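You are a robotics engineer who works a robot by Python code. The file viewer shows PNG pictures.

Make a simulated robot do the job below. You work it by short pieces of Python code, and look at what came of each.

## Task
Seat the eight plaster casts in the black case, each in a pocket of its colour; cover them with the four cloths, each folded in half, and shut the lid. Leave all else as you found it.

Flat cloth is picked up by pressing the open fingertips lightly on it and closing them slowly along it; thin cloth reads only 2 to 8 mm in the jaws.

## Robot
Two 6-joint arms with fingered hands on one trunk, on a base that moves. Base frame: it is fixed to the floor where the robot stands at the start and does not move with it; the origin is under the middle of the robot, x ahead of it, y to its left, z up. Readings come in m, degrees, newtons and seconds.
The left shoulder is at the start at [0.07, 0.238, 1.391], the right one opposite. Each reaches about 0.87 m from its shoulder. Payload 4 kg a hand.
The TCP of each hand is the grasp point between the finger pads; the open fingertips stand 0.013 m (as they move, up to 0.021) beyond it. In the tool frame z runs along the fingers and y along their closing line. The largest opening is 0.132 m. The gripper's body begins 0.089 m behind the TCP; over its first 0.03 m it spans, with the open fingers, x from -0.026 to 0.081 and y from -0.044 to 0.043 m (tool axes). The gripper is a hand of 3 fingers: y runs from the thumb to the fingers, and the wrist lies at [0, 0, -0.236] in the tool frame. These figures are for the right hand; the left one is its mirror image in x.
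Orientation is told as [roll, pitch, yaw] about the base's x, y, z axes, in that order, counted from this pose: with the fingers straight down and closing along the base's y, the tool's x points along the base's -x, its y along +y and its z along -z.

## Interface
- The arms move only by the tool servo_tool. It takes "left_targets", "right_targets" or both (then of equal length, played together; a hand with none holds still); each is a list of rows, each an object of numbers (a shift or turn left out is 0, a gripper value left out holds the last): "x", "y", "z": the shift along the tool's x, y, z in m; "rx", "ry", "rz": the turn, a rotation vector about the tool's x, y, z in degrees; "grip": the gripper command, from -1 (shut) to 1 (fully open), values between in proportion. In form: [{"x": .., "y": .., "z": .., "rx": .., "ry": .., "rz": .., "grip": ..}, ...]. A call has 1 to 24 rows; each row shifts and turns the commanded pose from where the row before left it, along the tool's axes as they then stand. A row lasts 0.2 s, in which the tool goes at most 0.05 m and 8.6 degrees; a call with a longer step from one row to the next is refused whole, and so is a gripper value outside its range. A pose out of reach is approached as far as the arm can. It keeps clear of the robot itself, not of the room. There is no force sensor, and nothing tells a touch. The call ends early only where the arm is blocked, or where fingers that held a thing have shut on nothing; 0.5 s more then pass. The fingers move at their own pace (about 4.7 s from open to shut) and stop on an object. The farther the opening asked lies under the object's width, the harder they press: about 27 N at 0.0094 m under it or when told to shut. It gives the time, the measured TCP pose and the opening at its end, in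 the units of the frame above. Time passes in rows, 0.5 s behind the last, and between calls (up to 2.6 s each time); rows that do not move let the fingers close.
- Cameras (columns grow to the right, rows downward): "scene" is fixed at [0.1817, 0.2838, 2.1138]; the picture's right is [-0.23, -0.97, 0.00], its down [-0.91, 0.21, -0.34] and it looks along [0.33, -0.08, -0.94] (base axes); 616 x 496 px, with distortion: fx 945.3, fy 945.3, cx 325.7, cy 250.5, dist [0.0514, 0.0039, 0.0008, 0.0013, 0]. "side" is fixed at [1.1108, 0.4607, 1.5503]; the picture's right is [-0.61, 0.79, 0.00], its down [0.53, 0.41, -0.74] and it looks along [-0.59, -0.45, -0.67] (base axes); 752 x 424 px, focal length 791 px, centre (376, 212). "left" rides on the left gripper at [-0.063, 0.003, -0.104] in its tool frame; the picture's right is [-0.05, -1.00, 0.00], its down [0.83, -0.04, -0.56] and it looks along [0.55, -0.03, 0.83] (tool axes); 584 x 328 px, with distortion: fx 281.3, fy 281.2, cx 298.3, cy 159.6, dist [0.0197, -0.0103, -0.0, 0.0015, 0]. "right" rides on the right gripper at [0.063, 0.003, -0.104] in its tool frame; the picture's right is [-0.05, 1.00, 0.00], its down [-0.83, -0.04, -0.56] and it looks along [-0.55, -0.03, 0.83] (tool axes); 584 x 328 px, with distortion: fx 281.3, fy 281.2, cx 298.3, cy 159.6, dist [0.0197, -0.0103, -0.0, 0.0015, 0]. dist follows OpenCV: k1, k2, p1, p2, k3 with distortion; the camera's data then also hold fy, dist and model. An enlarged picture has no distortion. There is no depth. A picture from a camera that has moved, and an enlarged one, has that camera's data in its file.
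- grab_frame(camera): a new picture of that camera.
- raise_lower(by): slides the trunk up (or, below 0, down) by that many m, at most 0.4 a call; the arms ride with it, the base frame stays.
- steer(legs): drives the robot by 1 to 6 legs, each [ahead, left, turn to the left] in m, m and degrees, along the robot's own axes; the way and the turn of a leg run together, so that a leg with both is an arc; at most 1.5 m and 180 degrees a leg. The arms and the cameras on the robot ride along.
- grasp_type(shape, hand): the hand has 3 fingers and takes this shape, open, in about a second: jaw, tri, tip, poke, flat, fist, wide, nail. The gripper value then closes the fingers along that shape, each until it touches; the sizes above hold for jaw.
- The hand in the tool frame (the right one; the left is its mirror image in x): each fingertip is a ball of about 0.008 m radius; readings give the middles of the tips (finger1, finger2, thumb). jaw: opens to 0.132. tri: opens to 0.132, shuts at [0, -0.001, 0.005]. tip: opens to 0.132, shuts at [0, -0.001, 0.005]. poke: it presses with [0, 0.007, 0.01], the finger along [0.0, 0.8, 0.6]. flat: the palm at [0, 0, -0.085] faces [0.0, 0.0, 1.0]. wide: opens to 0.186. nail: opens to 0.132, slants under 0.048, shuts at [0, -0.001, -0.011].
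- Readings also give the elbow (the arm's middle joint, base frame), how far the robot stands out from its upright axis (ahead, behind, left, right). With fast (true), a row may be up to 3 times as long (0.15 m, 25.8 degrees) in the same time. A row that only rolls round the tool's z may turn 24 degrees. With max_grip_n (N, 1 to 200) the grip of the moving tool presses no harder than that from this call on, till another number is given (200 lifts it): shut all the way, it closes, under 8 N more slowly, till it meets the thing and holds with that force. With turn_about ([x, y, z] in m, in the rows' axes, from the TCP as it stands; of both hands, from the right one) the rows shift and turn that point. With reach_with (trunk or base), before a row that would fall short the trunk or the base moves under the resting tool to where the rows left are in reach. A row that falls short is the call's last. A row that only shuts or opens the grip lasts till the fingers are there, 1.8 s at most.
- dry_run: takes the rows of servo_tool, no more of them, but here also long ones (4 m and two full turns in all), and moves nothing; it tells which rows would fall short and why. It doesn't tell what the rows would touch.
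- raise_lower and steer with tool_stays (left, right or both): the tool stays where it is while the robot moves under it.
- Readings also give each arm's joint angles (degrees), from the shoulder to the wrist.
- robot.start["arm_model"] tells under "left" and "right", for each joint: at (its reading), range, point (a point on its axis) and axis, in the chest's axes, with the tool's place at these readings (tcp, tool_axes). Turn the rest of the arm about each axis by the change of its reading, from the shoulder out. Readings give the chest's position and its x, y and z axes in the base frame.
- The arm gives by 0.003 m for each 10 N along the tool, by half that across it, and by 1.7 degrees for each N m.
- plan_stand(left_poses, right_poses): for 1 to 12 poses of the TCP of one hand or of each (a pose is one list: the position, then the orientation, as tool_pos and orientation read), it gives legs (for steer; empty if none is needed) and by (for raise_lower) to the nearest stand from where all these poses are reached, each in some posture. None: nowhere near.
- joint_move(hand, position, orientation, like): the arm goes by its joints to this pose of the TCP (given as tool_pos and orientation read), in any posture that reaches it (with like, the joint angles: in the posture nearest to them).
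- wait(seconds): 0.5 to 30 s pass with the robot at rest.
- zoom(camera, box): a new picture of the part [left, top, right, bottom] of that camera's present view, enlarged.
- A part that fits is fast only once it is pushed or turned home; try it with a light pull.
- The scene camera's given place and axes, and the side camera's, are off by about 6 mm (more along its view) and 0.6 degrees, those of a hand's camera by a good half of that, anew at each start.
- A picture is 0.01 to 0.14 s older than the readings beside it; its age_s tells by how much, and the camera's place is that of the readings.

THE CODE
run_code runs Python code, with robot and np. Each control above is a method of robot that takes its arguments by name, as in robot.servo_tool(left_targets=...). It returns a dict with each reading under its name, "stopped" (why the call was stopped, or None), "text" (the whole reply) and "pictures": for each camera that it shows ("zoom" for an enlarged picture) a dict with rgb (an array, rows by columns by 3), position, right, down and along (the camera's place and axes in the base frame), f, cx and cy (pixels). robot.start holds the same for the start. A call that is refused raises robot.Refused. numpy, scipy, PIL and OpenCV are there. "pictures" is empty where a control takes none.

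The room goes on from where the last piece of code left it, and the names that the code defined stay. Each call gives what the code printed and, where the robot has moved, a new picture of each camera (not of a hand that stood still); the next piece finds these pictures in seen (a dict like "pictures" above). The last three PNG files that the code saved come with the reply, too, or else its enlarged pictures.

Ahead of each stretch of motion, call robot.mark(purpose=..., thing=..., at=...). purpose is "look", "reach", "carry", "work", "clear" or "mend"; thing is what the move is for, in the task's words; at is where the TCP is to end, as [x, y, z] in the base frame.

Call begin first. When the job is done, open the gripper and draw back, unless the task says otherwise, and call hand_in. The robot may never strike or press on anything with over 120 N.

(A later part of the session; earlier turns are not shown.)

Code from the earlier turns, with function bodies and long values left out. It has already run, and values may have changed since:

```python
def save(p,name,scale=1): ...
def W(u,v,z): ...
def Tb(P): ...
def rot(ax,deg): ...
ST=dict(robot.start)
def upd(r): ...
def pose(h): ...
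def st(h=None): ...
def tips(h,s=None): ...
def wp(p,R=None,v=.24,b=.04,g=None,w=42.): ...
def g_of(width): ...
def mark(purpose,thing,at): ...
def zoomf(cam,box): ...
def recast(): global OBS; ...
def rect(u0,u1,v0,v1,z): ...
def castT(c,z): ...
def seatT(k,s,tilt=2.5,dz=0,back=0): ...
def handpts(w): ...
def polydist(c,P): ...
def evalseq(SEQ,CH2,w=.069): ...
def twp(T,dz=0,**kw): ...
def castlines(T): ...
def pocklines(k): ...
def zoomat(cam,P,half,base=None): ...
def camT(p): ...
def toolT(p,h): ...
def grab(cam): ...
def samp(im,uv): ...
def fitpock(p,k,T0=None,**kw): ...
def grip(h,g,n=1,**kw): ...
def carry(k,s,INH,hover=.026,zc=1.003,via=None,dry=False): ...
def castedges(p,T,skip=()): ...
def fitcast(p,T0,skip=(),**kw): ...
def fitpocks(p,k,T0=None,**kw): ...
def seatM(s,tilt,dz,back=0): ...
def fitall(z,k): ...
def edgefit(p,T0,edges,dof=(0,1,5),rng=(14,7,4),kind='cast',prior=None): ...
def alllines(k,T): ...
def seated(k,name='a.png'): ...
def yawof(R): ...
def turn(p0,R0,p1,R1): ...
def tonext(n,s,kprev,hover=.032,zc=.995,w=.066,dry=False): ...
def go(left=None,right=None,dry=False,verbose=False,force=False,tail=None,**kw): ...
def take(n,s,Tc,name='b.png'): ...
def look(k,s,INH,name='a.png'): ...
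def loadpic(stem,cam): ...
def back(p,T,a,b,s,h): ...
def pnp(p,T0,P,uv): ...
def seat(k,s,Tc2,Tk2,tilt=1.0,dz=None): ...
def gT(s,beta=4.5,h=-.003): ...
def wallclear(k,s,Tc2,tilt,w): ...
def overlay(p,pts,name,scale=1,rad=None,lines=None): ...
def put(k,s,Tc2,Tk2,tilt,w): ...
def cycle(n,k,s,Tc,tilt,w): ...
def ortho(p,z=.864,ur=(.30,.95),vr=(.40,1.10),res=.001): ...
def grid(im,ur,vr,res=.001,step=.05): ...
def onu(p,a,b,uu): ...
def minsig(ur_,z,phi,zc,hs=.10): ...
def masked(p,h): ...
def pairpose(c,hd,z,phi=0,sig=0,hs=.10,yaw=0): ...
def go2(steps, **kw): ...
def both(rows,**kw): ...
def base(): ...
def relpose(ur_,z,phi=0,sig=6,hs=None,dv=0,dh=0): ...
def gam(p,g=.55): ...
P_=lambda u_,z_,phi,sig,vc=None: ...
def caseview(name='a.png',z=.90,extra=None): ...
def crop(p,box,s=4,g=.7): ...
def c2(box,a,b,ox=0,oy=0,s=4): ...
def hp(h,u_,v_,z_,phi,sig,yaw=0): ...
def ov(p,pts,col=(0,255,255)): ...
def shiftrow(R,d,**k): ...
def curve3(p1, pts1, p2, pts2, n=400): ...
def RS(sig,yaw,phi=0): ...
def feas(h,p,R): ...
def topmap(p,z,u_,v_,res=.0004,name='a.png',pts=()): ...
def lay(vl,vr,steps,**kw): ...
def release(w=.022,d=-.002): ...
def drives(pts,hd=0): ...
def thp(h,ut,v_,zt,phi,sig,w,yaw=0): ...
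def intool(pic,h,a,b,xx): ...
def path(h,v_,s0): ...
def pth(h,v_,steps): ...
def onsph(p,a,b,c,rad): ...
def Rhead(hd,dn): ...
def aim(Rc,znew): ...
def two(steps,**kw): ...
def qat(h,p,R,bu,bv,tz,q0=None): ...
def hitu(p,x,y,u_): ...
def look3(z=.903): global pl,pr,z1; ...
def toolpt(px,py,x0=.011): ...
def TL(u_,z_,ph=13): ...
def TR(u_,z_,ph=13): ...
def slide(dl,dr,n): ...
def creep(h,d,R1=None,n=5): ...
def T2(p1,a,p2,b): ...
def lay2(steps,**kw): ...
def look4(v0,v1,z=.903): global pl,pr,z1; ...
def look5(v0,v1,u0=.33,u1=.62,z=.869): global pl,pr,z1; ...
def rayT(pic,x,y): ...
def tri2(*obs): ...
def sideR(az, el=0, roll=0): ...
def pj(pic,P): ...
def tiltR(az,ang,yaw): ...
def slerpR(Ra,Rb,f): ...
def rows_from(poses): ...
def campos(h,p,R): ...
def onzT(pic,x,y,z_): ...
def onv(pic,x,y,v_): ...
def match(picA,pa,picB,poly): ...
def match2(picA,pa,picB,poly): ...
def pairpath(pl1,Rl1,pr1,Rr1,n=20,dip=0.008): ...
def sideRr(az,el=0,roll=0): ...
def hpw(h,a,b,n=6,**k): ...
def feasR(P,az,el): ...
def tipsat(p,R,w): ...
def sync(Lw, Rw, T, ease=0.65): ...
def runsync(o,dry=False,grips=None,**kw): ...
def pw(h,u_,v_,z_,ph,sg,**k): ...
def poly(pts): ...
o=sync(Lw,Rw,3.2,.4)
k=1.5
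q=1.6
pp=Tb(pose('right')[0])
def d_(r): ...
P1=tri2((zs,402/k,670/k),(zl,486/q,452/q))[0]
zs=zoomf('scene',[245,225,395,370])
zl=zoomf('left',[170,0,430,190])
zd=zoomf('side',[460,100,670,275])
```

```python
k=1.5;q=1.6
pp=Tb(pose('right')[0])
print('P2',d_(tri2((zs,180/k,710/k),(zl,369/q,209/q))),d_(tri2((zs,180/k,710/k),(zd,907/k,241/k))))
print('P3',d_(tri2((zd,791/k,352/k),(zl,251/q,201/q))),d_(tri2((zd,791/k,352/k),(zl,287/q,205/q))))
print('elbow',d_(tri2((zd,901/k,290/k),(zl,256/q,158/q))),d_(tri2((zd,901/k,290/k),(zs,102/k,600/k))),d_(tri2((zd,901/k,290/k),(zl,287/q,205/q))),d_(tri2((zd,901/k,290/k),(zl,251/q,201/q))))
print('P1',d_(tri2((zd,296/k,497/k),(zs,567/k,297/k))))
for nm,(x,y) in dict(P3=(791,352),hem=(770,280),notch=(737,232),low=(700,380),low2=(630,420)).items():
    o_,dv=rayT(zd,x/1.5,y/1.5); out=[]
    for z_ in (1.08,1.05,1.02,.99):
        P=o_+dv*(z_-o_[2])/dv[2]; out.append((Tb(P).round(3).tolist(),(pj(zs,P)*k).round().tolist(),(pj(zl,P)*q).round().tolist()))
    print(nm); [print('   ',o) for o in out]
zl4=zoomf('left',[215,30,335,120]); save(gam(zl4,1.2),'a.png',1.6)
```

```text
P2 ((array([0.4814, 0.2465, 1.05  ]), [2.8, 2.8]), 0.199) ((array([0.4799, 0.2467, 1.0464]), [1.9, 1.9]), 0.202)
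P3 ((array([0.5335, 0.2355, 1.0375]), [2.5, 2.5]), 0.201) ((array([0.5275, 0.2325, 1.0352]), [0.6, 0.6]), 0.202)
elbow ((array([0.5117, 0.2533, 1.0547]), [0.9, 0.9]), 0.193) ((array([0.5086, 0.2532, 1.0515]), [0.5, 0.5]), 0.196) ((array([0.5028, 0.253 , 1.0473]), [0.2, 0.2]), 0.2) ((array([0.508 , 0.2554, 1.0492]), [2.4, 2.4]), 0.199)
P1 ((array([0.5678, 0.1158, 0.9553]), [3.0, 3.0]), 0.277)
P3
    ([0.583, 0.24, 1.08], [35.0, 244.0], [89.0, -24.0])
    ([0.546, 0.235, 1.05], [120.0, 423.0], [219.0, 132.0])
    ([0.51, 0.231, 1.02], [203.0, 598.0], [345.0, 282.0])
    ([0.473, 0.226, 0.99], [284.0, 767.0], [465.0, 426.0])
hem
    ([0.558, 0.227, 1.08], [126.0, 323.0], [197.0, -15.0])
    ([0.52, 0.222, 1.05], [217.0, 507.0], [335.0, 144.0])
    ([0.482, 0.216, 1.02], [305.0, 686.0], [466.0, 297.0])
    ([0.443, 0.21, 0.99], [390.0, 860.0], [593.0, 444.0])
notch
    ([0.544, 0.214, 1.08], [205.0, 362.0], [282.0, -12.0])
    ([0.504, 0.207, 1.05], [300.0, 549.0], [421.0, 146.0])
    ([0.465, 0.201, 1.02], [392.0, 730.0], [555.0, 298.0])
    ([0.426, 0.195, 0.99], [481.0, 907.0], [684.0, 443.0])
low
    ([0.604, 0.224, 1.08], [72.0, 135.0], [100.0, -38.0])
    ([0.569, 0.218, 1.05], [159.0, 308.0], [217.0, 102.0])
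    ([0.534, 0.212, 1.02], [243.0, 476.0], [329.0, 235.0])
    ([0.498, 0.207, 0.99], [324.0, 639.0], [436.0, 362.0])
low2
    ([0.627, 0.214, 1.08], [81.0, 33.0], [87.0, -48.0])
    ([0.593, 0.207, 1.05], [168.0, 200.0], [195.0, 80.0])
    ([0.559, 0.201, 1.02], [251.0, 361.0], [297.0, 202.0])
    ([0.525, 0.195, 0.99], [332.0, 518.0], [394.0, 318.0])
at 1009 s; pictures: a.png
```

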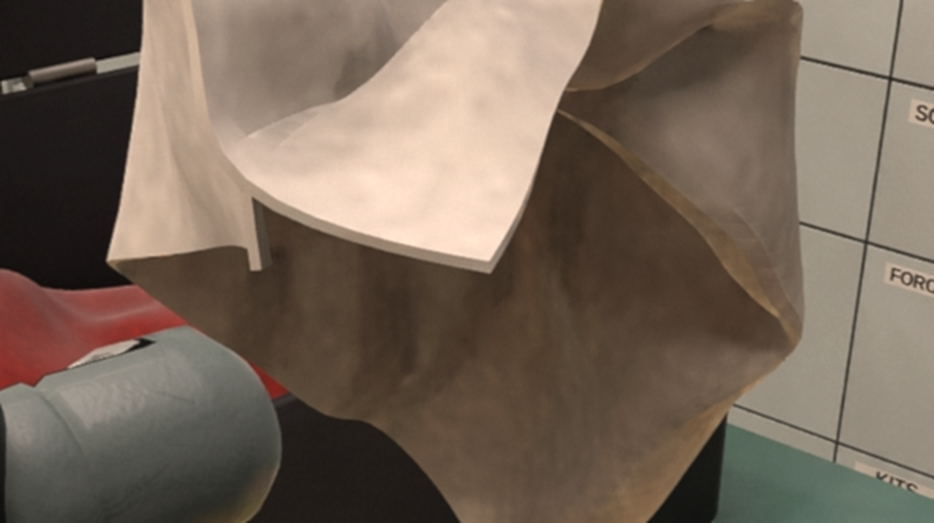

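```python
low=[(x/k,y/k) for x,y in [(791,352),(740,366),(690,384),(630,420),(605,455),(580,490),(510,517),(365,520)]]
for p in [(258,270),(240,247),(170,255),(108,263),(140,295),(200,338),(290,398),(370,422),(460,520)]: print(p,match2(zl4,(p[0]/q,p[1]/q),zd,low))
hem=[(x/k,y/k) for x,y in [(791,352),(787,320),(770,280),(745,250),(737,232),(760,190),(766,152)]]
for p in [(262,200),(135,130),(143,5)]: print('up',p,match2(zl4,(p[0]/q,p[1]/q),zd,hem))
e2=[(x/k,y/k) for x,y in [(180,710),(102,600),(85,500),(100,380),(160,265),(260,180)]]
for p in [(360,243),(245,185),(205,100),(190,5)]: print('sheet edge',p,match2(zl4,(p[0]/q,p[1]/q),zs,e2))
e3=[(x/k,y/k) for x,y in [(180,710),(300,585),(370,500),(430,462),(545,375)]]
for p in [(535,170),(565,90),(600,5)]: print('cuff',p,match2(zl4,(p[0]/q,p[1]/q),zs,e3))
```

```text
(258, 270) (array([0.5338, 0.2224, 1.03  ]), [0.0, 0.0], array([495., 244.]))
(240, 247) (array([0.5367, 0.2225, 1.0322]), [0.0, 0.0], array([494., 244.]))
(170, 255) (array([0.5826, 0.1974, 1.0127]), [0.0, 0.0], array([388., 324.]))
(108, 263) (array([0.5884, 0.2009, 1.0133]), [3.9, 3.9], array([387., 327.]))
(140, 295) (array([0.5835, 0.1996, 1.009 ]), [3.6, 3.6], array([387., 327.]))
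(200, 338) (array([0.575 , 0.197 , 1.0026]), [2.2, 2.2], array([387., 326.]))
(290, 398) (array([0.5619, 0.1933, 0.9938]), [0.0, 0.0], array([389., 324.]))
(370, 422) (array([0.5121, 0.2252, 1.0172]), [0.0, 0.0], array([512., 239.]))
(460, 520) (array([0.5014, 0.2206, 1.0056]), [0.0, 0.0], array([503., 241.]))
up (262, 200) (array([0.5245, 0.229 , 1.0426]), [0.0, 0.0], array([524., 213.]))
up (135, 130) (array([0.5405, 0.2336, 1.048 ]), [0.0, 0.0], array([527., 229.]))
up (143, 5) (array([0.5423, 0.229 , 1.0608]), [0.0, 0.0], array([520., 203.]))
sheet edge (360, 243) (array([0.4896, 0.2477, 1.0512]), [0.1, 0.1], array([101., 447.]))
sheet edge (245, 185) (array([0.5016, 0.2511, 1.0547]), [0.1, 0.1], array([ 79., 415.]))
sheet edge (205, 100) (array([0.5048, 0.2525, 1.0623]), [0.0, 0.0], array([ 69., 402.]))
sheet edge (190, 5) (array([0.5057, 0.2524, 1.0705]), [0.1, 0.1], array([ 67., 393.]))
cuff (535, 170) (array([0.4916, 0.2192, 1.0515]), [0.0, 0.0], array([179., 411.]))
cuff (565, 90) (array([0.4939, 0.2115, 1.0579]), [0.0, 0.0], array([198., 392.]))
cuff (600, 5) (array([0.5054, 0.1907, 1.0616]), [0.0, 0.0], array([244., 336.]))
at 1009 s; pictures: none, as the robot has not moved
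```

```python
Rg=sideR(-58,-14); print(Tb(Rg.T).round(2))
for P in [(.50,.285,1.015),(.545,.222,1.05),(.545,.222,1.005)]:
    print(feas('left',W(*P),Rg))
```

```text
[[ 0.13 -0.21 -0.97]
 [ 0.85  0.53 -0.  ]
 [ 0.51 -0.82  0.24]]
(False, array([ 37.,   5.,   0.,  11., 123., -81., -47.]))
(False, array([ 42.,  -1.,   0.,  11., 122., -73., -46.]))
(False, array([ 39.,  -1.,   0.,  11., 123., -73., -49.]))
at 1009 s; pictures: scene, side
```

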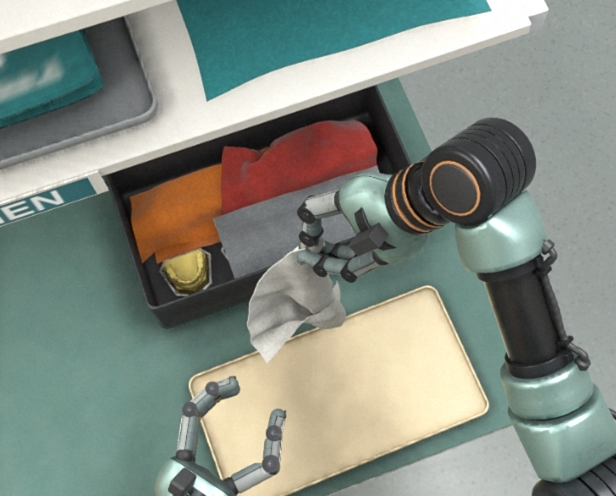

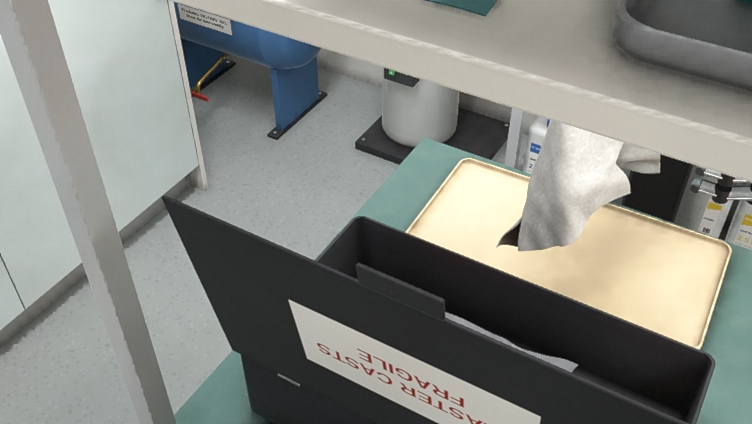

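```python
r=upd(robot.raise_lower(by=-.045,tool_stays='right')); print(r['stopped'])
Rg=sideR(-52,-8)
for P in [(.495,.285,1.015),(.545,.222,1.05),(.545,.222,1.005)]: print(feas('left',W(*P),Rg))
go(left=[wp(W(.485,.285,1.01),Rg,v=.06,g=g_of(.03))])
r=upd(robot.wait(seconds=6))
st()
```

```text
None
(True, array([ 16.,   5.,   0.,  57., 115., -59., -24.]))
(True, array([ 25.,  -2.,   0.,  52., 108., -55., -23.]))
(True, array([ 32.,  -2.,   0.,  32., 116., -60., -37.]))
left 5 rows; ik err 0.0000 margin 28 q2min 5 q4min 59 |q6|min 54 step 5 shelf 0.458 end [ 14.   5.   0.  59. 115. -59. -25.]
left at [0.4854 0.2858 1.0096] err mm [ 0.4  0.8 -0.4] w 0.0292 t 1012.1
left T [0.4852 0.2858 1.0095] ori [179.1, -82.0, 136.0] w 0.0303 q [13.7, 5.3, 0.0, 60.4, 115.1, -59.3, -24.2]
right T [0.5251 0.163  1.2248] ori [-30.0, -19.3, 134.8] w 0.0 q [54.2, -12.0, 0.0, 76.2, 24.1, -109.7, 168.6]
t 1018.1 base [-0.1515, 0.1676, 7.4] chest [-0.1494, 0.1699, 1.3959]
at 1018 s; pictures: scene, left, side
```

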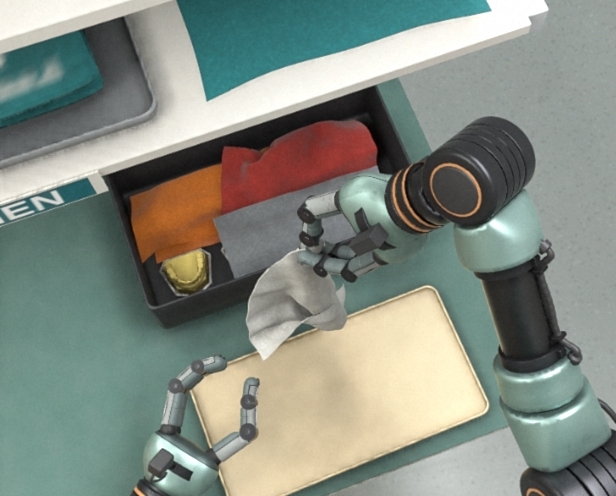

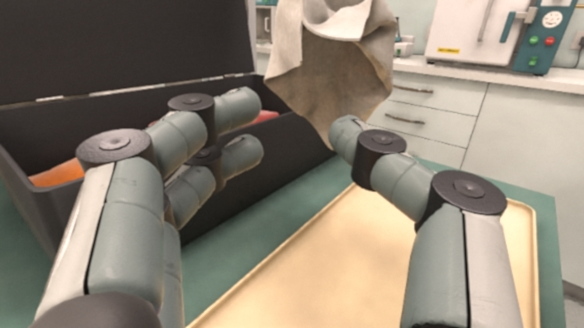

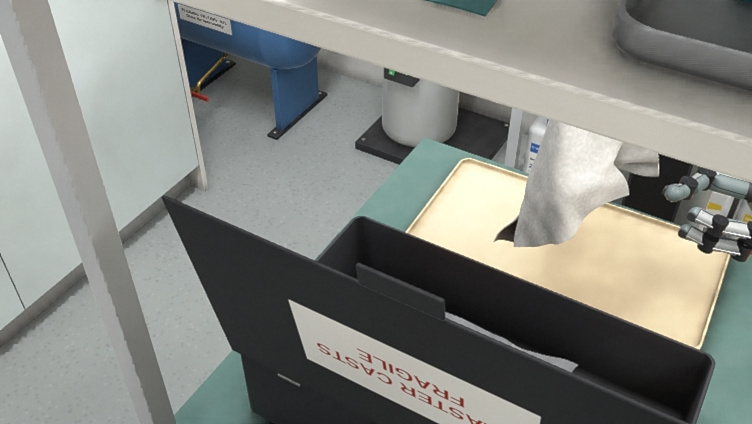

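```python
zs=zoomf('scene',[215,240,365,385]); zl=zoomf('left',[170,0,430,190]); zd=zoomf('side',[530,110,720,260])
save(gam(zs,1.3),'a.png',1.5); save(gam(zl,1.2),'b.png',1.6); save(gam(zd,1.2),'c.png',1.5)
```

```text
at 1018 s; pictures: a.png, b.png, c.png
```

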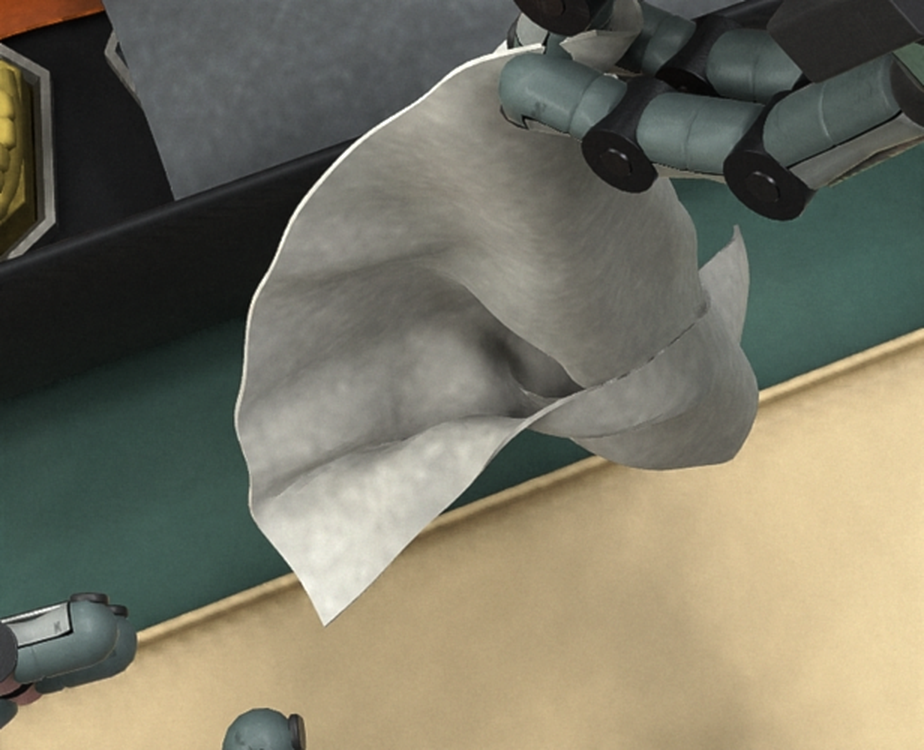

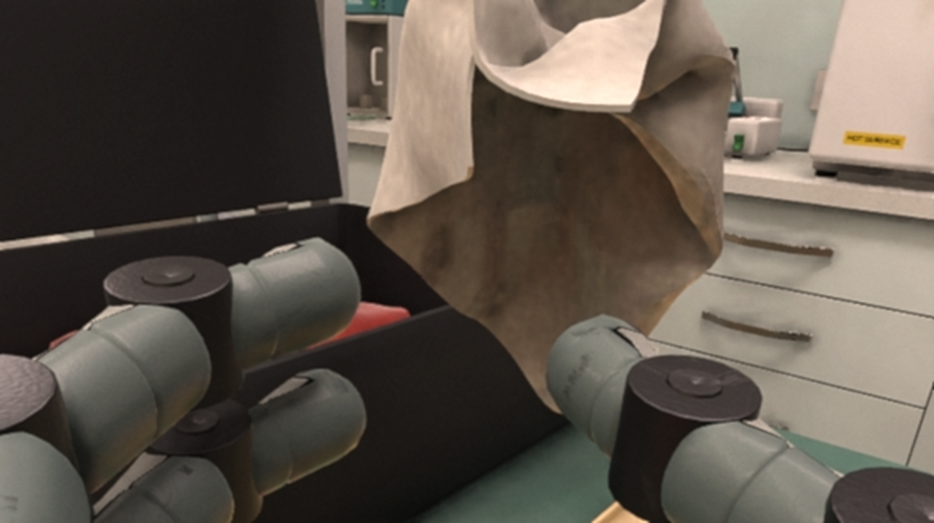

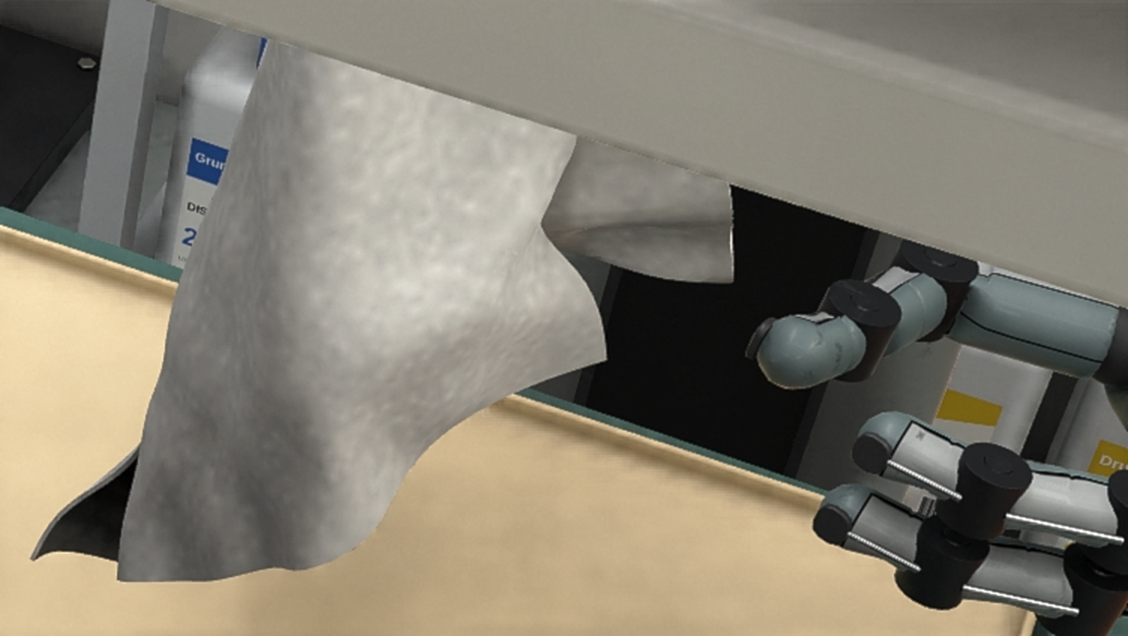

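```python
k=1.5;q=1.6
print('P3',tri2((zd,606/k,359/k),(zl,471/q,177/q)))
print('P2',tri2((zs,325/k,625/k),(zl,632/q,110/q)),'elbow',tri2((zs,253/k,512/k),(zd,733/k,281/k)))
low=[(x/k,y/k) for x,y in [(606,359),(560,375),(500,400),(445,432),(410,470),(375,535),(330,565),(120,580)]]
for p in [(440,190),(405,207),(368,220),(400,258),(450,305),(490,335),(550,405)]: print(p,match2(zl,(p[0]/q,p[1]/q),zd,low))
hem=[(x/k,y/k) for x,y in [(606,359),(603,325),(585,280),(560,250),(541,225),(560,180),(577,135)]]
for p in [(471,140),(471,100),(473,65)]: print('hem',p,match2(zl,(p[0]/q,p[1]/q),zd,hem))
print([ (pj(zd,t_)*k).round() for t_ in tips('left')],[ (pj(zs,t_)*k).round() for t_ in tips('left')])
print(Tb(tips('left')).round(4))
```

```text
P3 (array([0.5232, 0.2333, 1.0339]), [0.4, 0.4])
P2 (array([0.4809, 0.2461, 1.0506]), [0.5, 0.5]) elbow (array([0.5097, 0.2533, 1.0568]), [0.5, 0.5])
(440, 190) (array([0.5519, 0.2087, 1.0251]), [0.0, 0.0], array([305., 283.]))
(405, 207) (array([0.5694, 0.2029, 1.0177]), [0.1, 0.1], array([269., 322.]))
(368, 220) (array([0.5877, 0.1994, 1.0108]), [0.0, 0.0], array([238., 365.]))
(400, 258) (array([0.5756, 0.1979, 1.0009]), [0.0, 0.0], array([241., 363.]))
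(450, 305) (array([0.556 , 0.1973, 0.99  ]), [0.0, 0.0], array([253., 351.]))
(490, 335) (array([0.5416, 0.1958, 0.9835]), [0.0, 0.0], array([260., 339.]))
(550, 405) (array([0.521 , 0.1921, 0.9658]), [0.0, 0.0], array([261., 337.]))
hem (471, 140) (array([0.5251, 0.2318, 1.0411]), [0.0, 0.0], array([403., 227.]))
hem (471, 100) (array([0.5273, 0.2296, 1.049 ]), [0.0, 0.0], array([400., 211.]))
hem (473, 65) (array([0.5293, 0.2267, 1.0559]), [0.0, 0.0], array([394., 196.]))
[array([886., 445.]), array([849., 523.]), array([789., 358.])] [array([ 91., 635.]), array([105., 646.]), array([267., 748.])]
[[0.5054 0.2965 1.0219]
 [0.5081 0.295  0.9984]
 [0.4695 0.2677 1.0093]]
at 1018 s; pictures: none, as the robot has not moved
```

```python
Rg=sideR(-48,-9); 
for s_ in (10,-10):
    R_=rot(Rg[:,2],s_)@Rg
    if R_[2,1]>0: Rg2=R_
print(Tb(Rg2.T).round(2))
mark('mend','white cloth',W(.5385,.222,1.045))
go(left=[wp(W(.521,.241,1.022),Rg2,v=.06,b=.008),wp(W(.5385,.222,1.045),Rg2,v=.04)])
z0=zoomf('left',[190,20,430,220])
r=upd(robot.servo_tool(left_targets=[dict(grip=-1.)]*2)); print(r['stopped'],ST['left_gripper_width'])
zl=zoomf('left',[190,20,430,220]); zd=zoomf('side',[530,110,720,260])
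save(gam(z0,1.1),'a.png',1.6); save(gam(zl,1.1),'b.png',1.6); save(gam(zd,1.2),'c.png',1.5)
```

```text
[[ 0.23  0.   -0.97]
 [ 0.71  0.68  0.17]
 [ 0.66 -0.73  0.16]]
left 10 rows; ik err 0.0000 margin 20 q2min -3 q4min 55 |q6|min 51 step 3 shelf 0.410 end [ 21.  -3.   0.  56. 110. -51. -35.]
left at [0.5395 0.2215 1.0451] err mm [ 1.  -0.5  0.1] w 0.0303 t 1020.3
None 0.0
at 1023 s; pictures: scene, left, side, a.png, b.png, c.png
```

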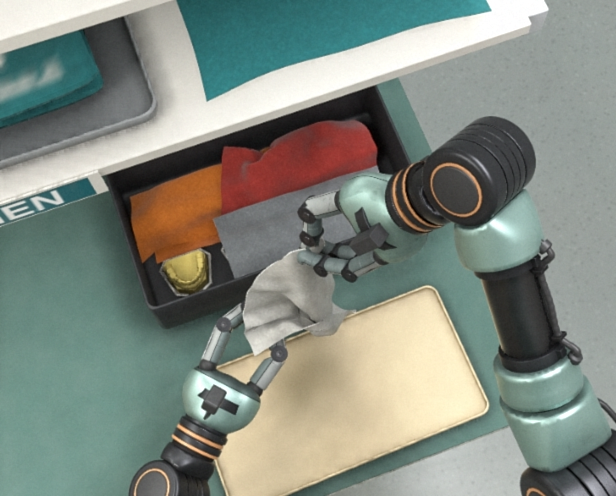

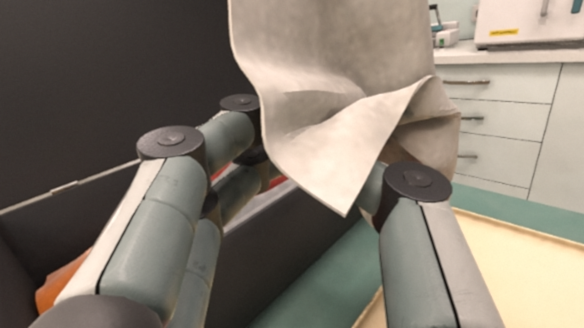

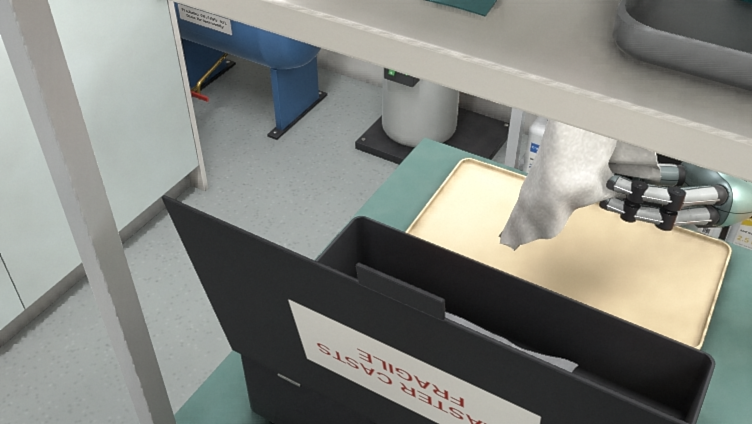

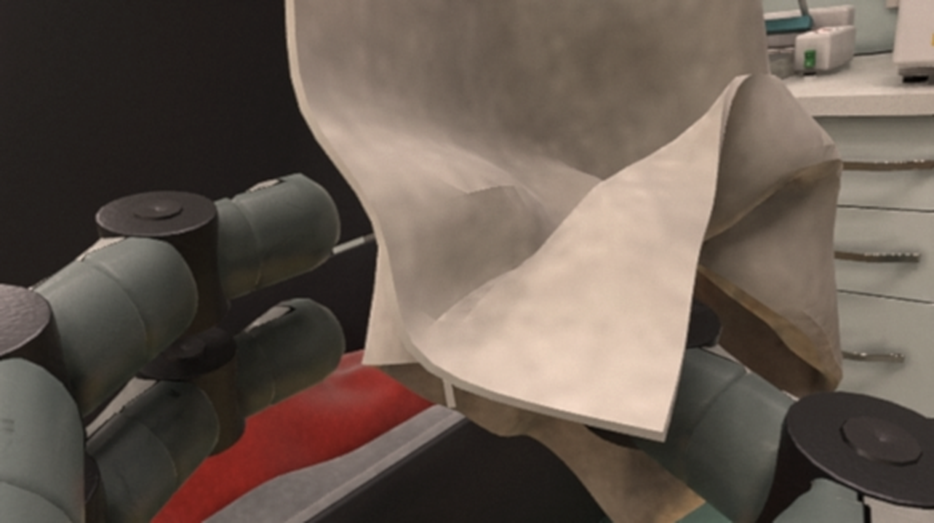

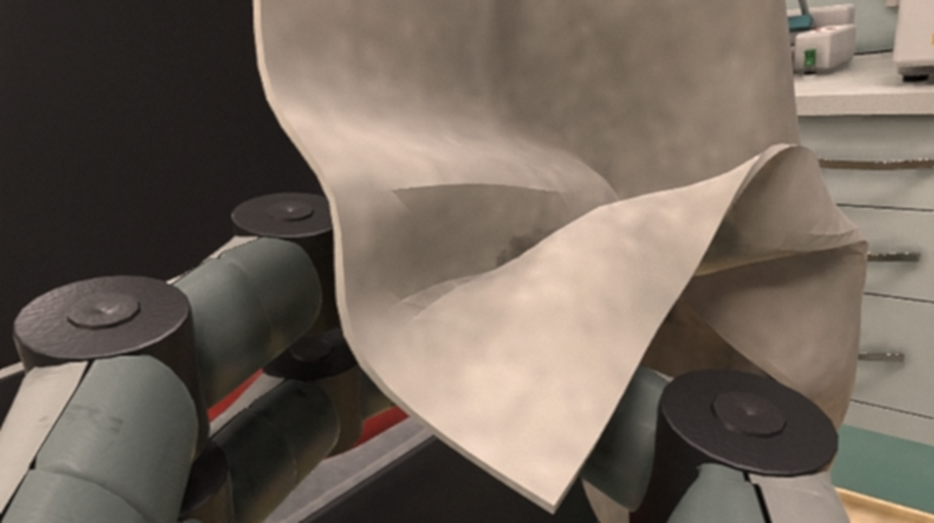

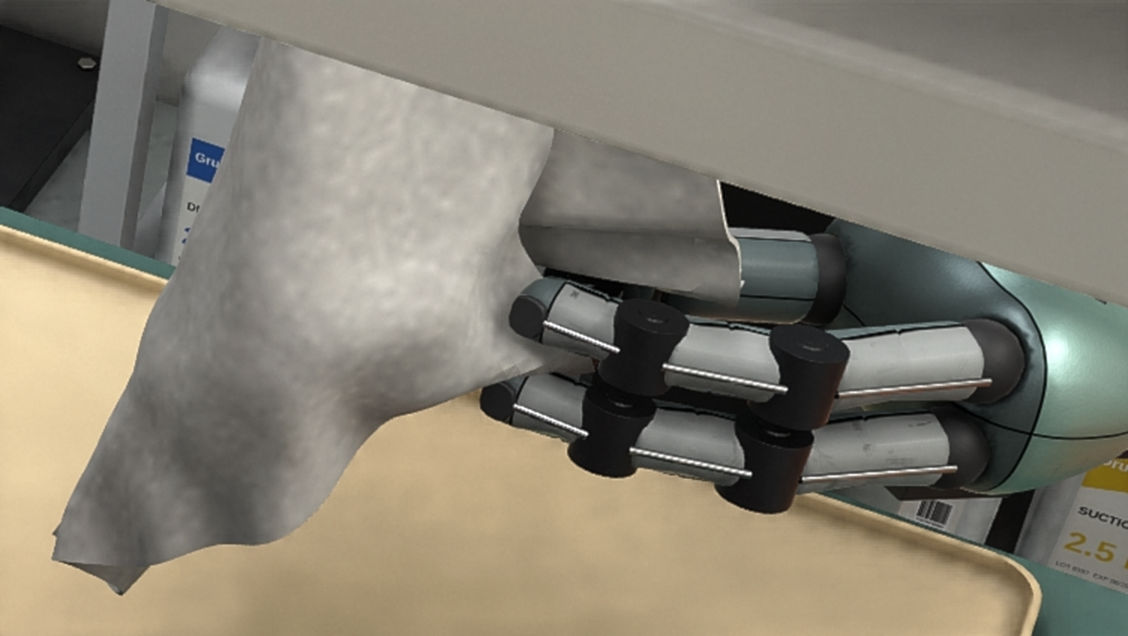

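```python
pl_,Rl_=pose('left')
a0=np.array((.525,.163,1.2248,15,32,-152.)); a1=np.array((.572,.085,1.195,45,14,0.))
pl1,Rl1=hp('left',.572,.273,1.195,45,14)
d0=pl_-hp('right',*a0)[0]; d1=pl1-hp('right',*a1)[0]
Lw=[];Rw=[]
for f in np.linspace(0,1,9)[1:]:
    pr,Rr=hp('right',*(a0+(a1-a0)*f))
    dd=(1-f)*d0/np.linalg.norm(d0)+f*d1/np.linalg.norm(d1); dd/=np.linalg.norm(dd)
    Ln=np.linalg.norm(d0)*(1-f)+np.linalg.norm(d1)*f-.014*np.sin(np.pi*f**.7)
    Rw.append(wp(pr,Rr)); Lw.append(wp(pr+dd*Ln,slerpR(Rl_,Rl1,f)))
    print(round(f,2),Tb(pr).round(3),Tb(pr+dd*Ln).round(3),round(Ln,3))
mark('carry','white cloth',pl1)
o=sync(Lw,Rw,5.2,.3); runsync(o)
```

```text
0.12 [0.531 0.153 1.221] [0.544 0.231 1.058] 0.181
0.25 [0.537 0.144 1.217] [0.548 0.242 1.071] 0.177
0.38 [0.543 0.134 1.214] [0.552 0.255 1.087] 0.175
0.5 [0.549 0.124 1.21 ] [0.557 0.266 1.107] 0.176
0.62 [0.554 0.114 1.206] [0.56  0.275 1.129] 0.178
0.75 [0.56  0.105 1.202] [0.564 0.278 1.153] 0.181
0.88 [0.566 0.095 1.199] [0.568 0.278 1.175] 0.184
1.0 [0.572 0.085 1.195] [0.572 0.273 1.195] 0.188
left 26 rows; ik err 0.0000 margin 7 q2min -16 q4min 59 |q6|min 47 step 5 shelf 0.190 end [ 38. -16.   0.  93.  -2. -86.  -2.]
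right 26 rows; ik err 0.0000 margin 6 q2min -14 q4min 75 |q6|min 87 step 8 shelf 0.129 end [ 38. -14.   0.  94.  -0. -87.  -2.]
{'left': (np.float64(0.009), np.float64(3.5)), 'right': (np.float64(0.004), np.float64(7.4))}
left hand would fall short: row 24 (row 24: the arm would meet the robot's body; short by 0.005 m and 3.0 degrees; the last pose is in reach with the trunk moved by -0.05 m; with reach_with the robot looks for a place from which the rows are in reach)
left fingertips at the last pose, as now bent (base frame): [[0.539, 0.331, 1.197], [0.538, 0.354, 1.192], [0.533, 0.342, 1.19]]
right fingertips at the last pose, as now bent (base frame): [[0.56, 0.169, 1.196], [0.562, 0.146, 1.19], [0.556, 0.156, 1.191]]
Traceback (most recent call last):
  File "code513", line 13, in <module>
    o=sync(Lw,Rw,5.2,.3); runsync(o)
                          ~~~~~~~^^^
  File "code455", line 37, in runsync
    if not dry: raise RuntimeError('dry')
                ^^^^^^^^^^^^^^^^^^^^^^^^^
RuntimeError: dry
at 1024 s; pictures: scene, side
```

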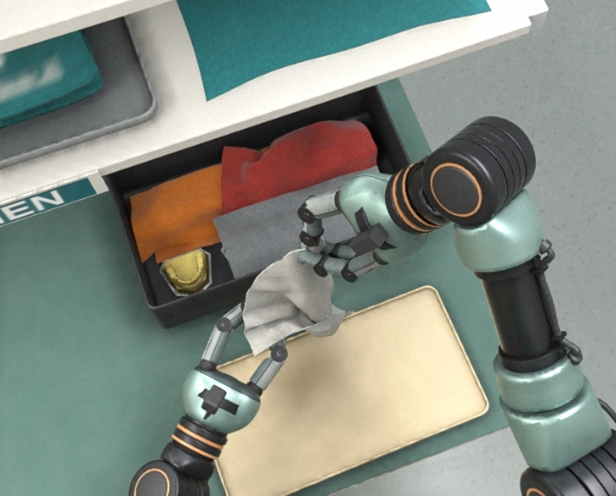

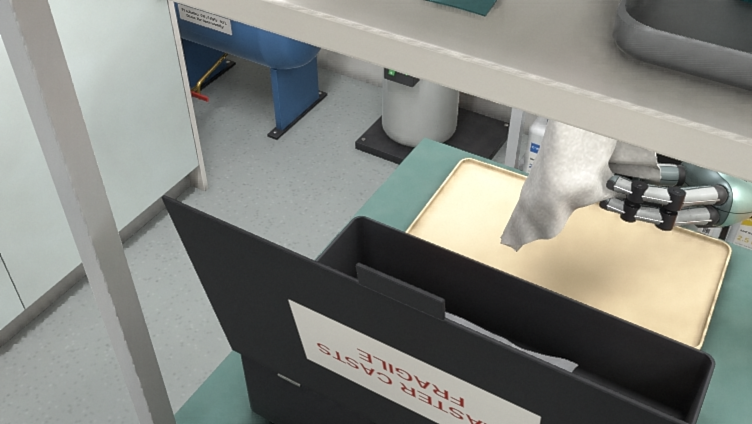

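```python
a1=np.array((.575,.089,1.195,44,15,0.))
pl1,Rl1=hp('left',.575,.277,1.195,44,15)
d1=pl1-hp('right',*a1)[0]
Lw=[];Rw=[]
for f in np.linspace(0,1,9)[1:]:
    pr,Rr=hp('right',*(a0+(a1-a0)*f))
    dd=(1-f)*d0/np.linalg.norm(d0)+f*d1/np.linalg.norm(d1); dd/=np.linalg.norm(dd)
    Ln=np.linalg.norm(d0)*(1-f)+np.linalg.norm(d1)*f-.014*np.sin(np.pi*f**.7)
    Rw.append(wp(pr,Rr)); Lw.append(wp(pr+dd*Ln,slerpR(Rl_,Rl1,f)))
o=sync(Lw,Rw,4.8,.25); runsync(o)
```

```text
left 24 rows; ik err 0.0000 margin 9 q2min -14 q4min 59 |q6|min 48 step 5 shelf 0.184 end [ 39. -14.   0.  92.   1. -87.  -1.]
right 24 rows; ik err 0.0000 margin 6 q2min -14 q4min 75 |q6|min 87 step 8 shelf 0.129 end [ 39. -14.   0.  92.   1. -87.  -1.]
{'left': (np.float64(0.009), np.float64(3.7)), 'right': (np.float64(0.004), np.float64(7.8))}
left T [0.5743 0.2774 1.1958] ori [45.3, -10.9, -93.3] w 0.0 q [38.6, -14.8, 0.0, 93.2, 0.3, -87.6, -1.3]
right T [0.5751 0.0885 1.1949] ori [44.8, 10.5, -72.2] w 0.0 q [39.0, -13.7, 0.0, 92.9, 1.2, -88.1, -1.5]
t 1029.2 base [-0.1515, 0.1676, 7.4] chest [-0.149, 0.1695, 1.3959]
at 1029 s; pictures: scene, right, left, side
```

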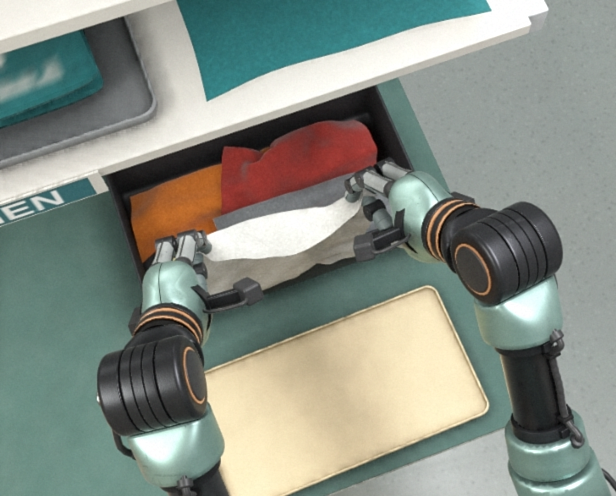

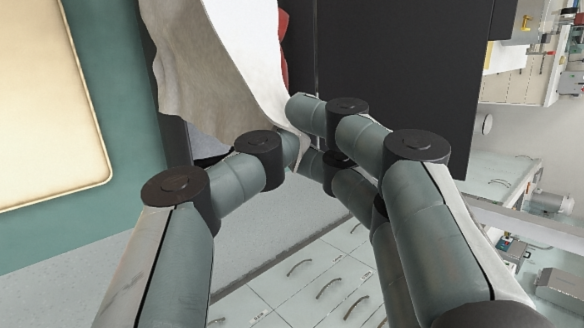

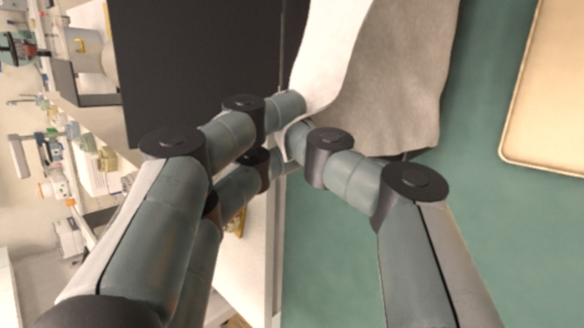

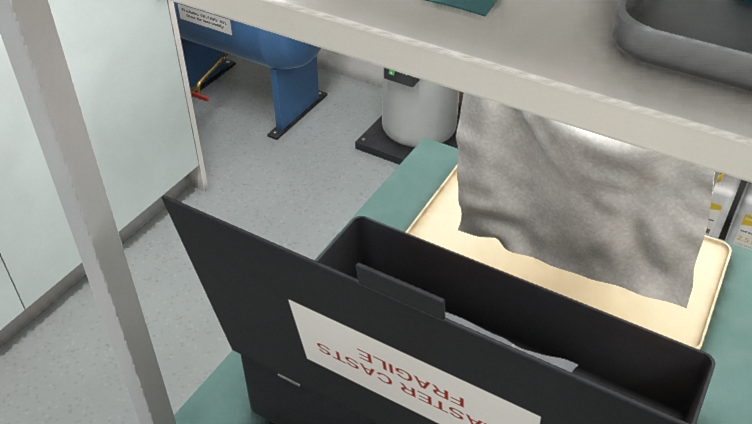

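```python
zs=zoomf('scene',[180,160,420,340]); zd=zoomf('side',[430,80,750,320]); zr=zoomf('right',[100,0,400,220]); zl=zoomf('left',[240,0,540,220])
save(gam(zs,1.3),'a.png',1.5); save(gam(zd,1.),'b.png',1.5); save(np.vstack([gam(zr,1.1)['rgb'],gam(zl,1.2)['rgb']]),'c.png',1.5)
```

```text
at 1030 s; pictures: a.png, b.png, c.png
```

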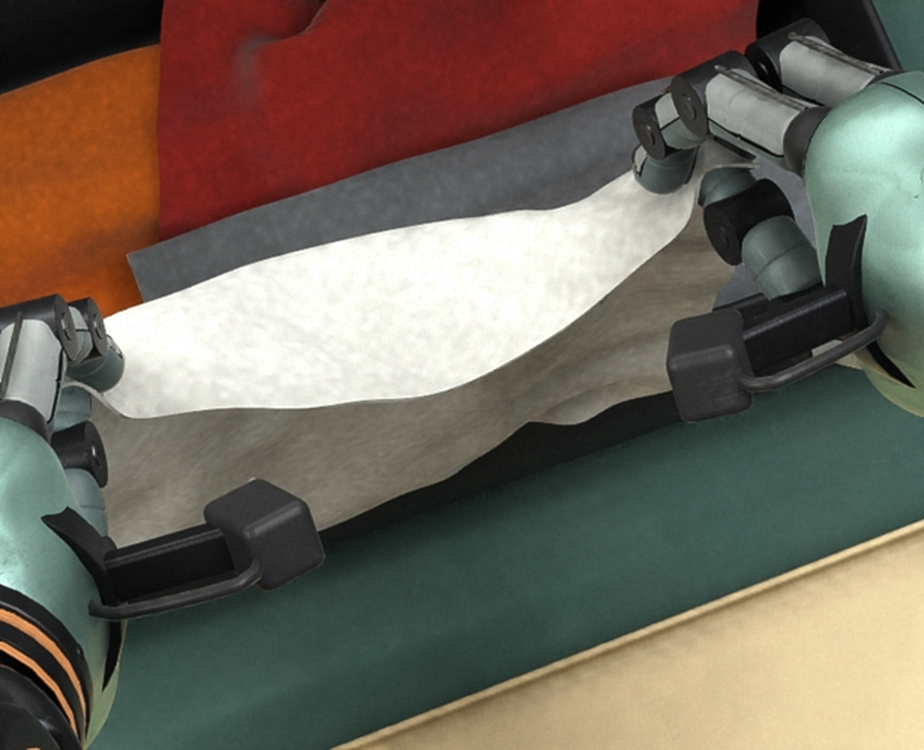

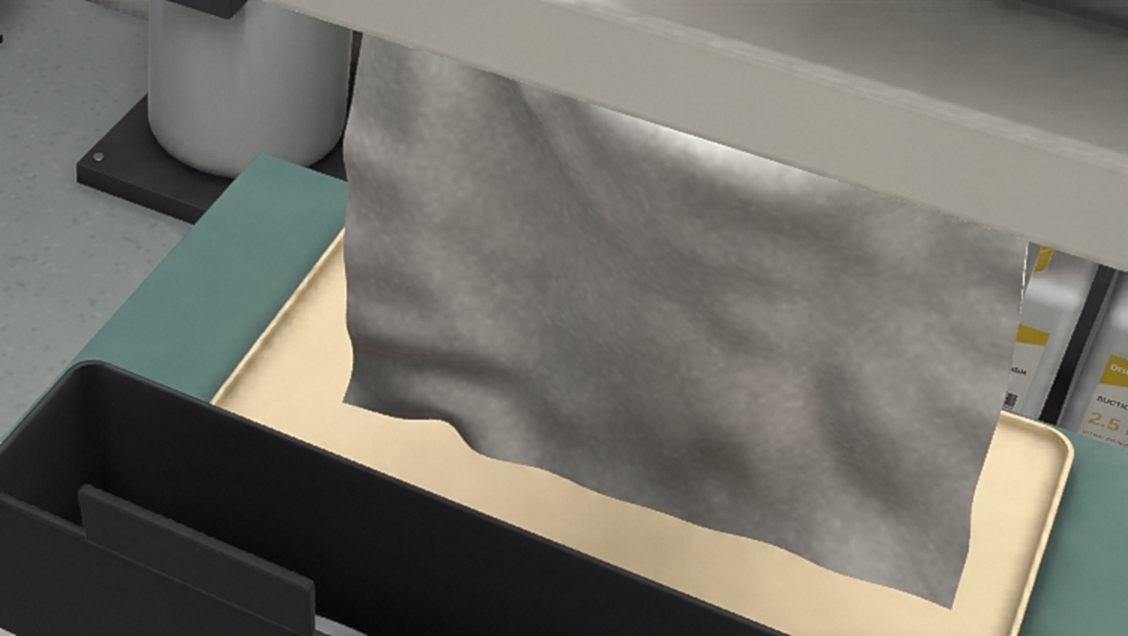

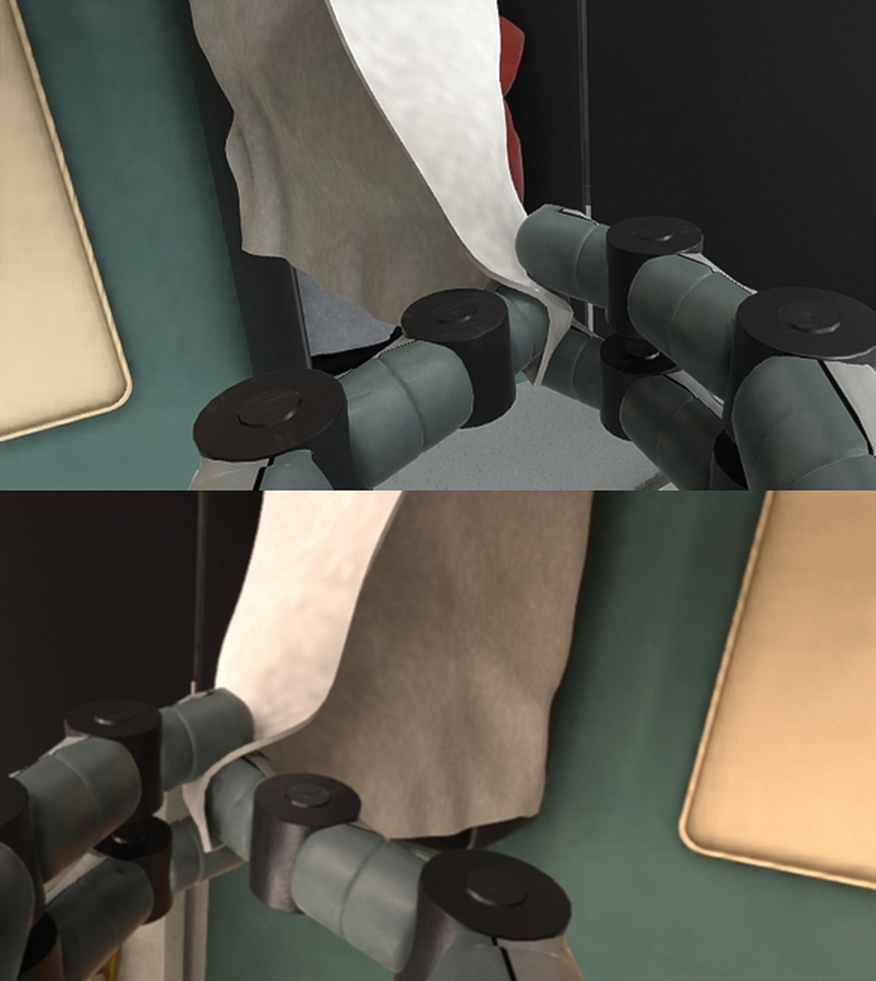

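```python
k=1.5
print('LB',tri2((zd,951/k,608/k),(zl,540/k,(813-490.5)/k)))
print('RB',tri2((zd,343/k,402/k),(zr,244/k,252/k)))
bot=[(x/k,y/k) for x,y in [(343,402),(440,420),(480,452),(540,468),(620,500),(700,527),(780,547),(850,575),(951,608)]]
for p in [(330,527),(450,478),(528,423),(580,423),(665,392)]: print(p,match2(zs,(p[0]/k,p[1]/k),zd,bot))
print('top hem mid',match2(zs,(400/k,402/k),zl,[(x/k,(y-490.5)/k) for x,y in [(325,700),(355,600),(403,492)]]))
```

```text
LB (array([0.5828, 0.3194, 0.9714]), [0.2, 0.2])
RB (array([0.5885, 0.0774, 0.9641]), [2.2, 2.2])
(330, 527) (array([0.5881, 0.212 , 0.9689]), [0.0, 0.0], array([439., 342.]))
(450, 478) (array([0.5895, 0.1693, 0.9701]), [0.0, 0.0], array([368., 315.]))
(528, 423) (array([0.5966, 0.139 , 0.9752]), [0.0, 0.0], array([316., 298.]))
(580, 423) (array([0.5903, 0.1229, 0.9757]), [0.1, 0.1], array([295., 281.]))
(665, 392) (array([0.5921, 0.0921, 0.9705]), [0.0, 0.0], array([245., 271.]))
top hem mid (array([0.5673, 0.2005, 1.1426]), [14.4, 14.4], array([269.,   1.]))
at 1030 s; pictures: none, as the robot has not moved
```

```python
mark('carry','white cloth',W(.705,.312,1.075))
go(left=[pw('left',.548,.283,1.15,35,14,v=.06)],right=[pw('right',.548,.083,1.152,35,14,v=.06)])
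r=upd(robot.raise_lower(by=-.074)); print(r['stopped'])
drives([(-.125,.213),(.03,.213)])
st()
zs=zoomf('scene',[110,150,370,350]); save(gam(zs,1.),'a.png',1.6)
```

```text
left 5 rows; ik err 0.0000 margin 9 q2min -14 q4min 91 |q6|min 88 step 1 shelf 0.184 end [ 37. -14.   0.  91.   0. -93.   1.]
right 5 rows; ik err 0.0000 margin 9 q2min -14 q4min 91 |q6|min 89 step 1 shelf 0.183 end [ 37. -13.   0.  91.   1. -94.   0.]
left at [0.5482 0.283  1.1491] err mm [ 0.2  0.  -0.9] w 0.0 t 1031.7
right at [0.5476 0.0834 1.1517] err mm [-0.4  0.4 -0.3] w 0.0 t 1031.7
None
[[0.0043, 0.0277, -0.2], [0.155, 0.0, 0.0]] None [ 0.0267  0.2141 -0.1   ] 1035.8
left T [0.7059 0.309  1.0755] ori [35.7, -11.4, -90.8] w 0.0 q [36.7, -14.4, 0.0, 92.2, -0.6, -93.7, 0.5]
right T [0.705  0.1088 1.0782] ori [35.9, 11.4, -75.0] w 0.0 q [36.7, -13.5, 0.0, 92.9, 0.4, -94.2, 0.5]
t 1035.8 base [-0.0004, 0.2158, 7.1] chest [0.0039, 0.2159, 1.3217]
at 1036 s; pictures: scene, right, left, side, a.png
```

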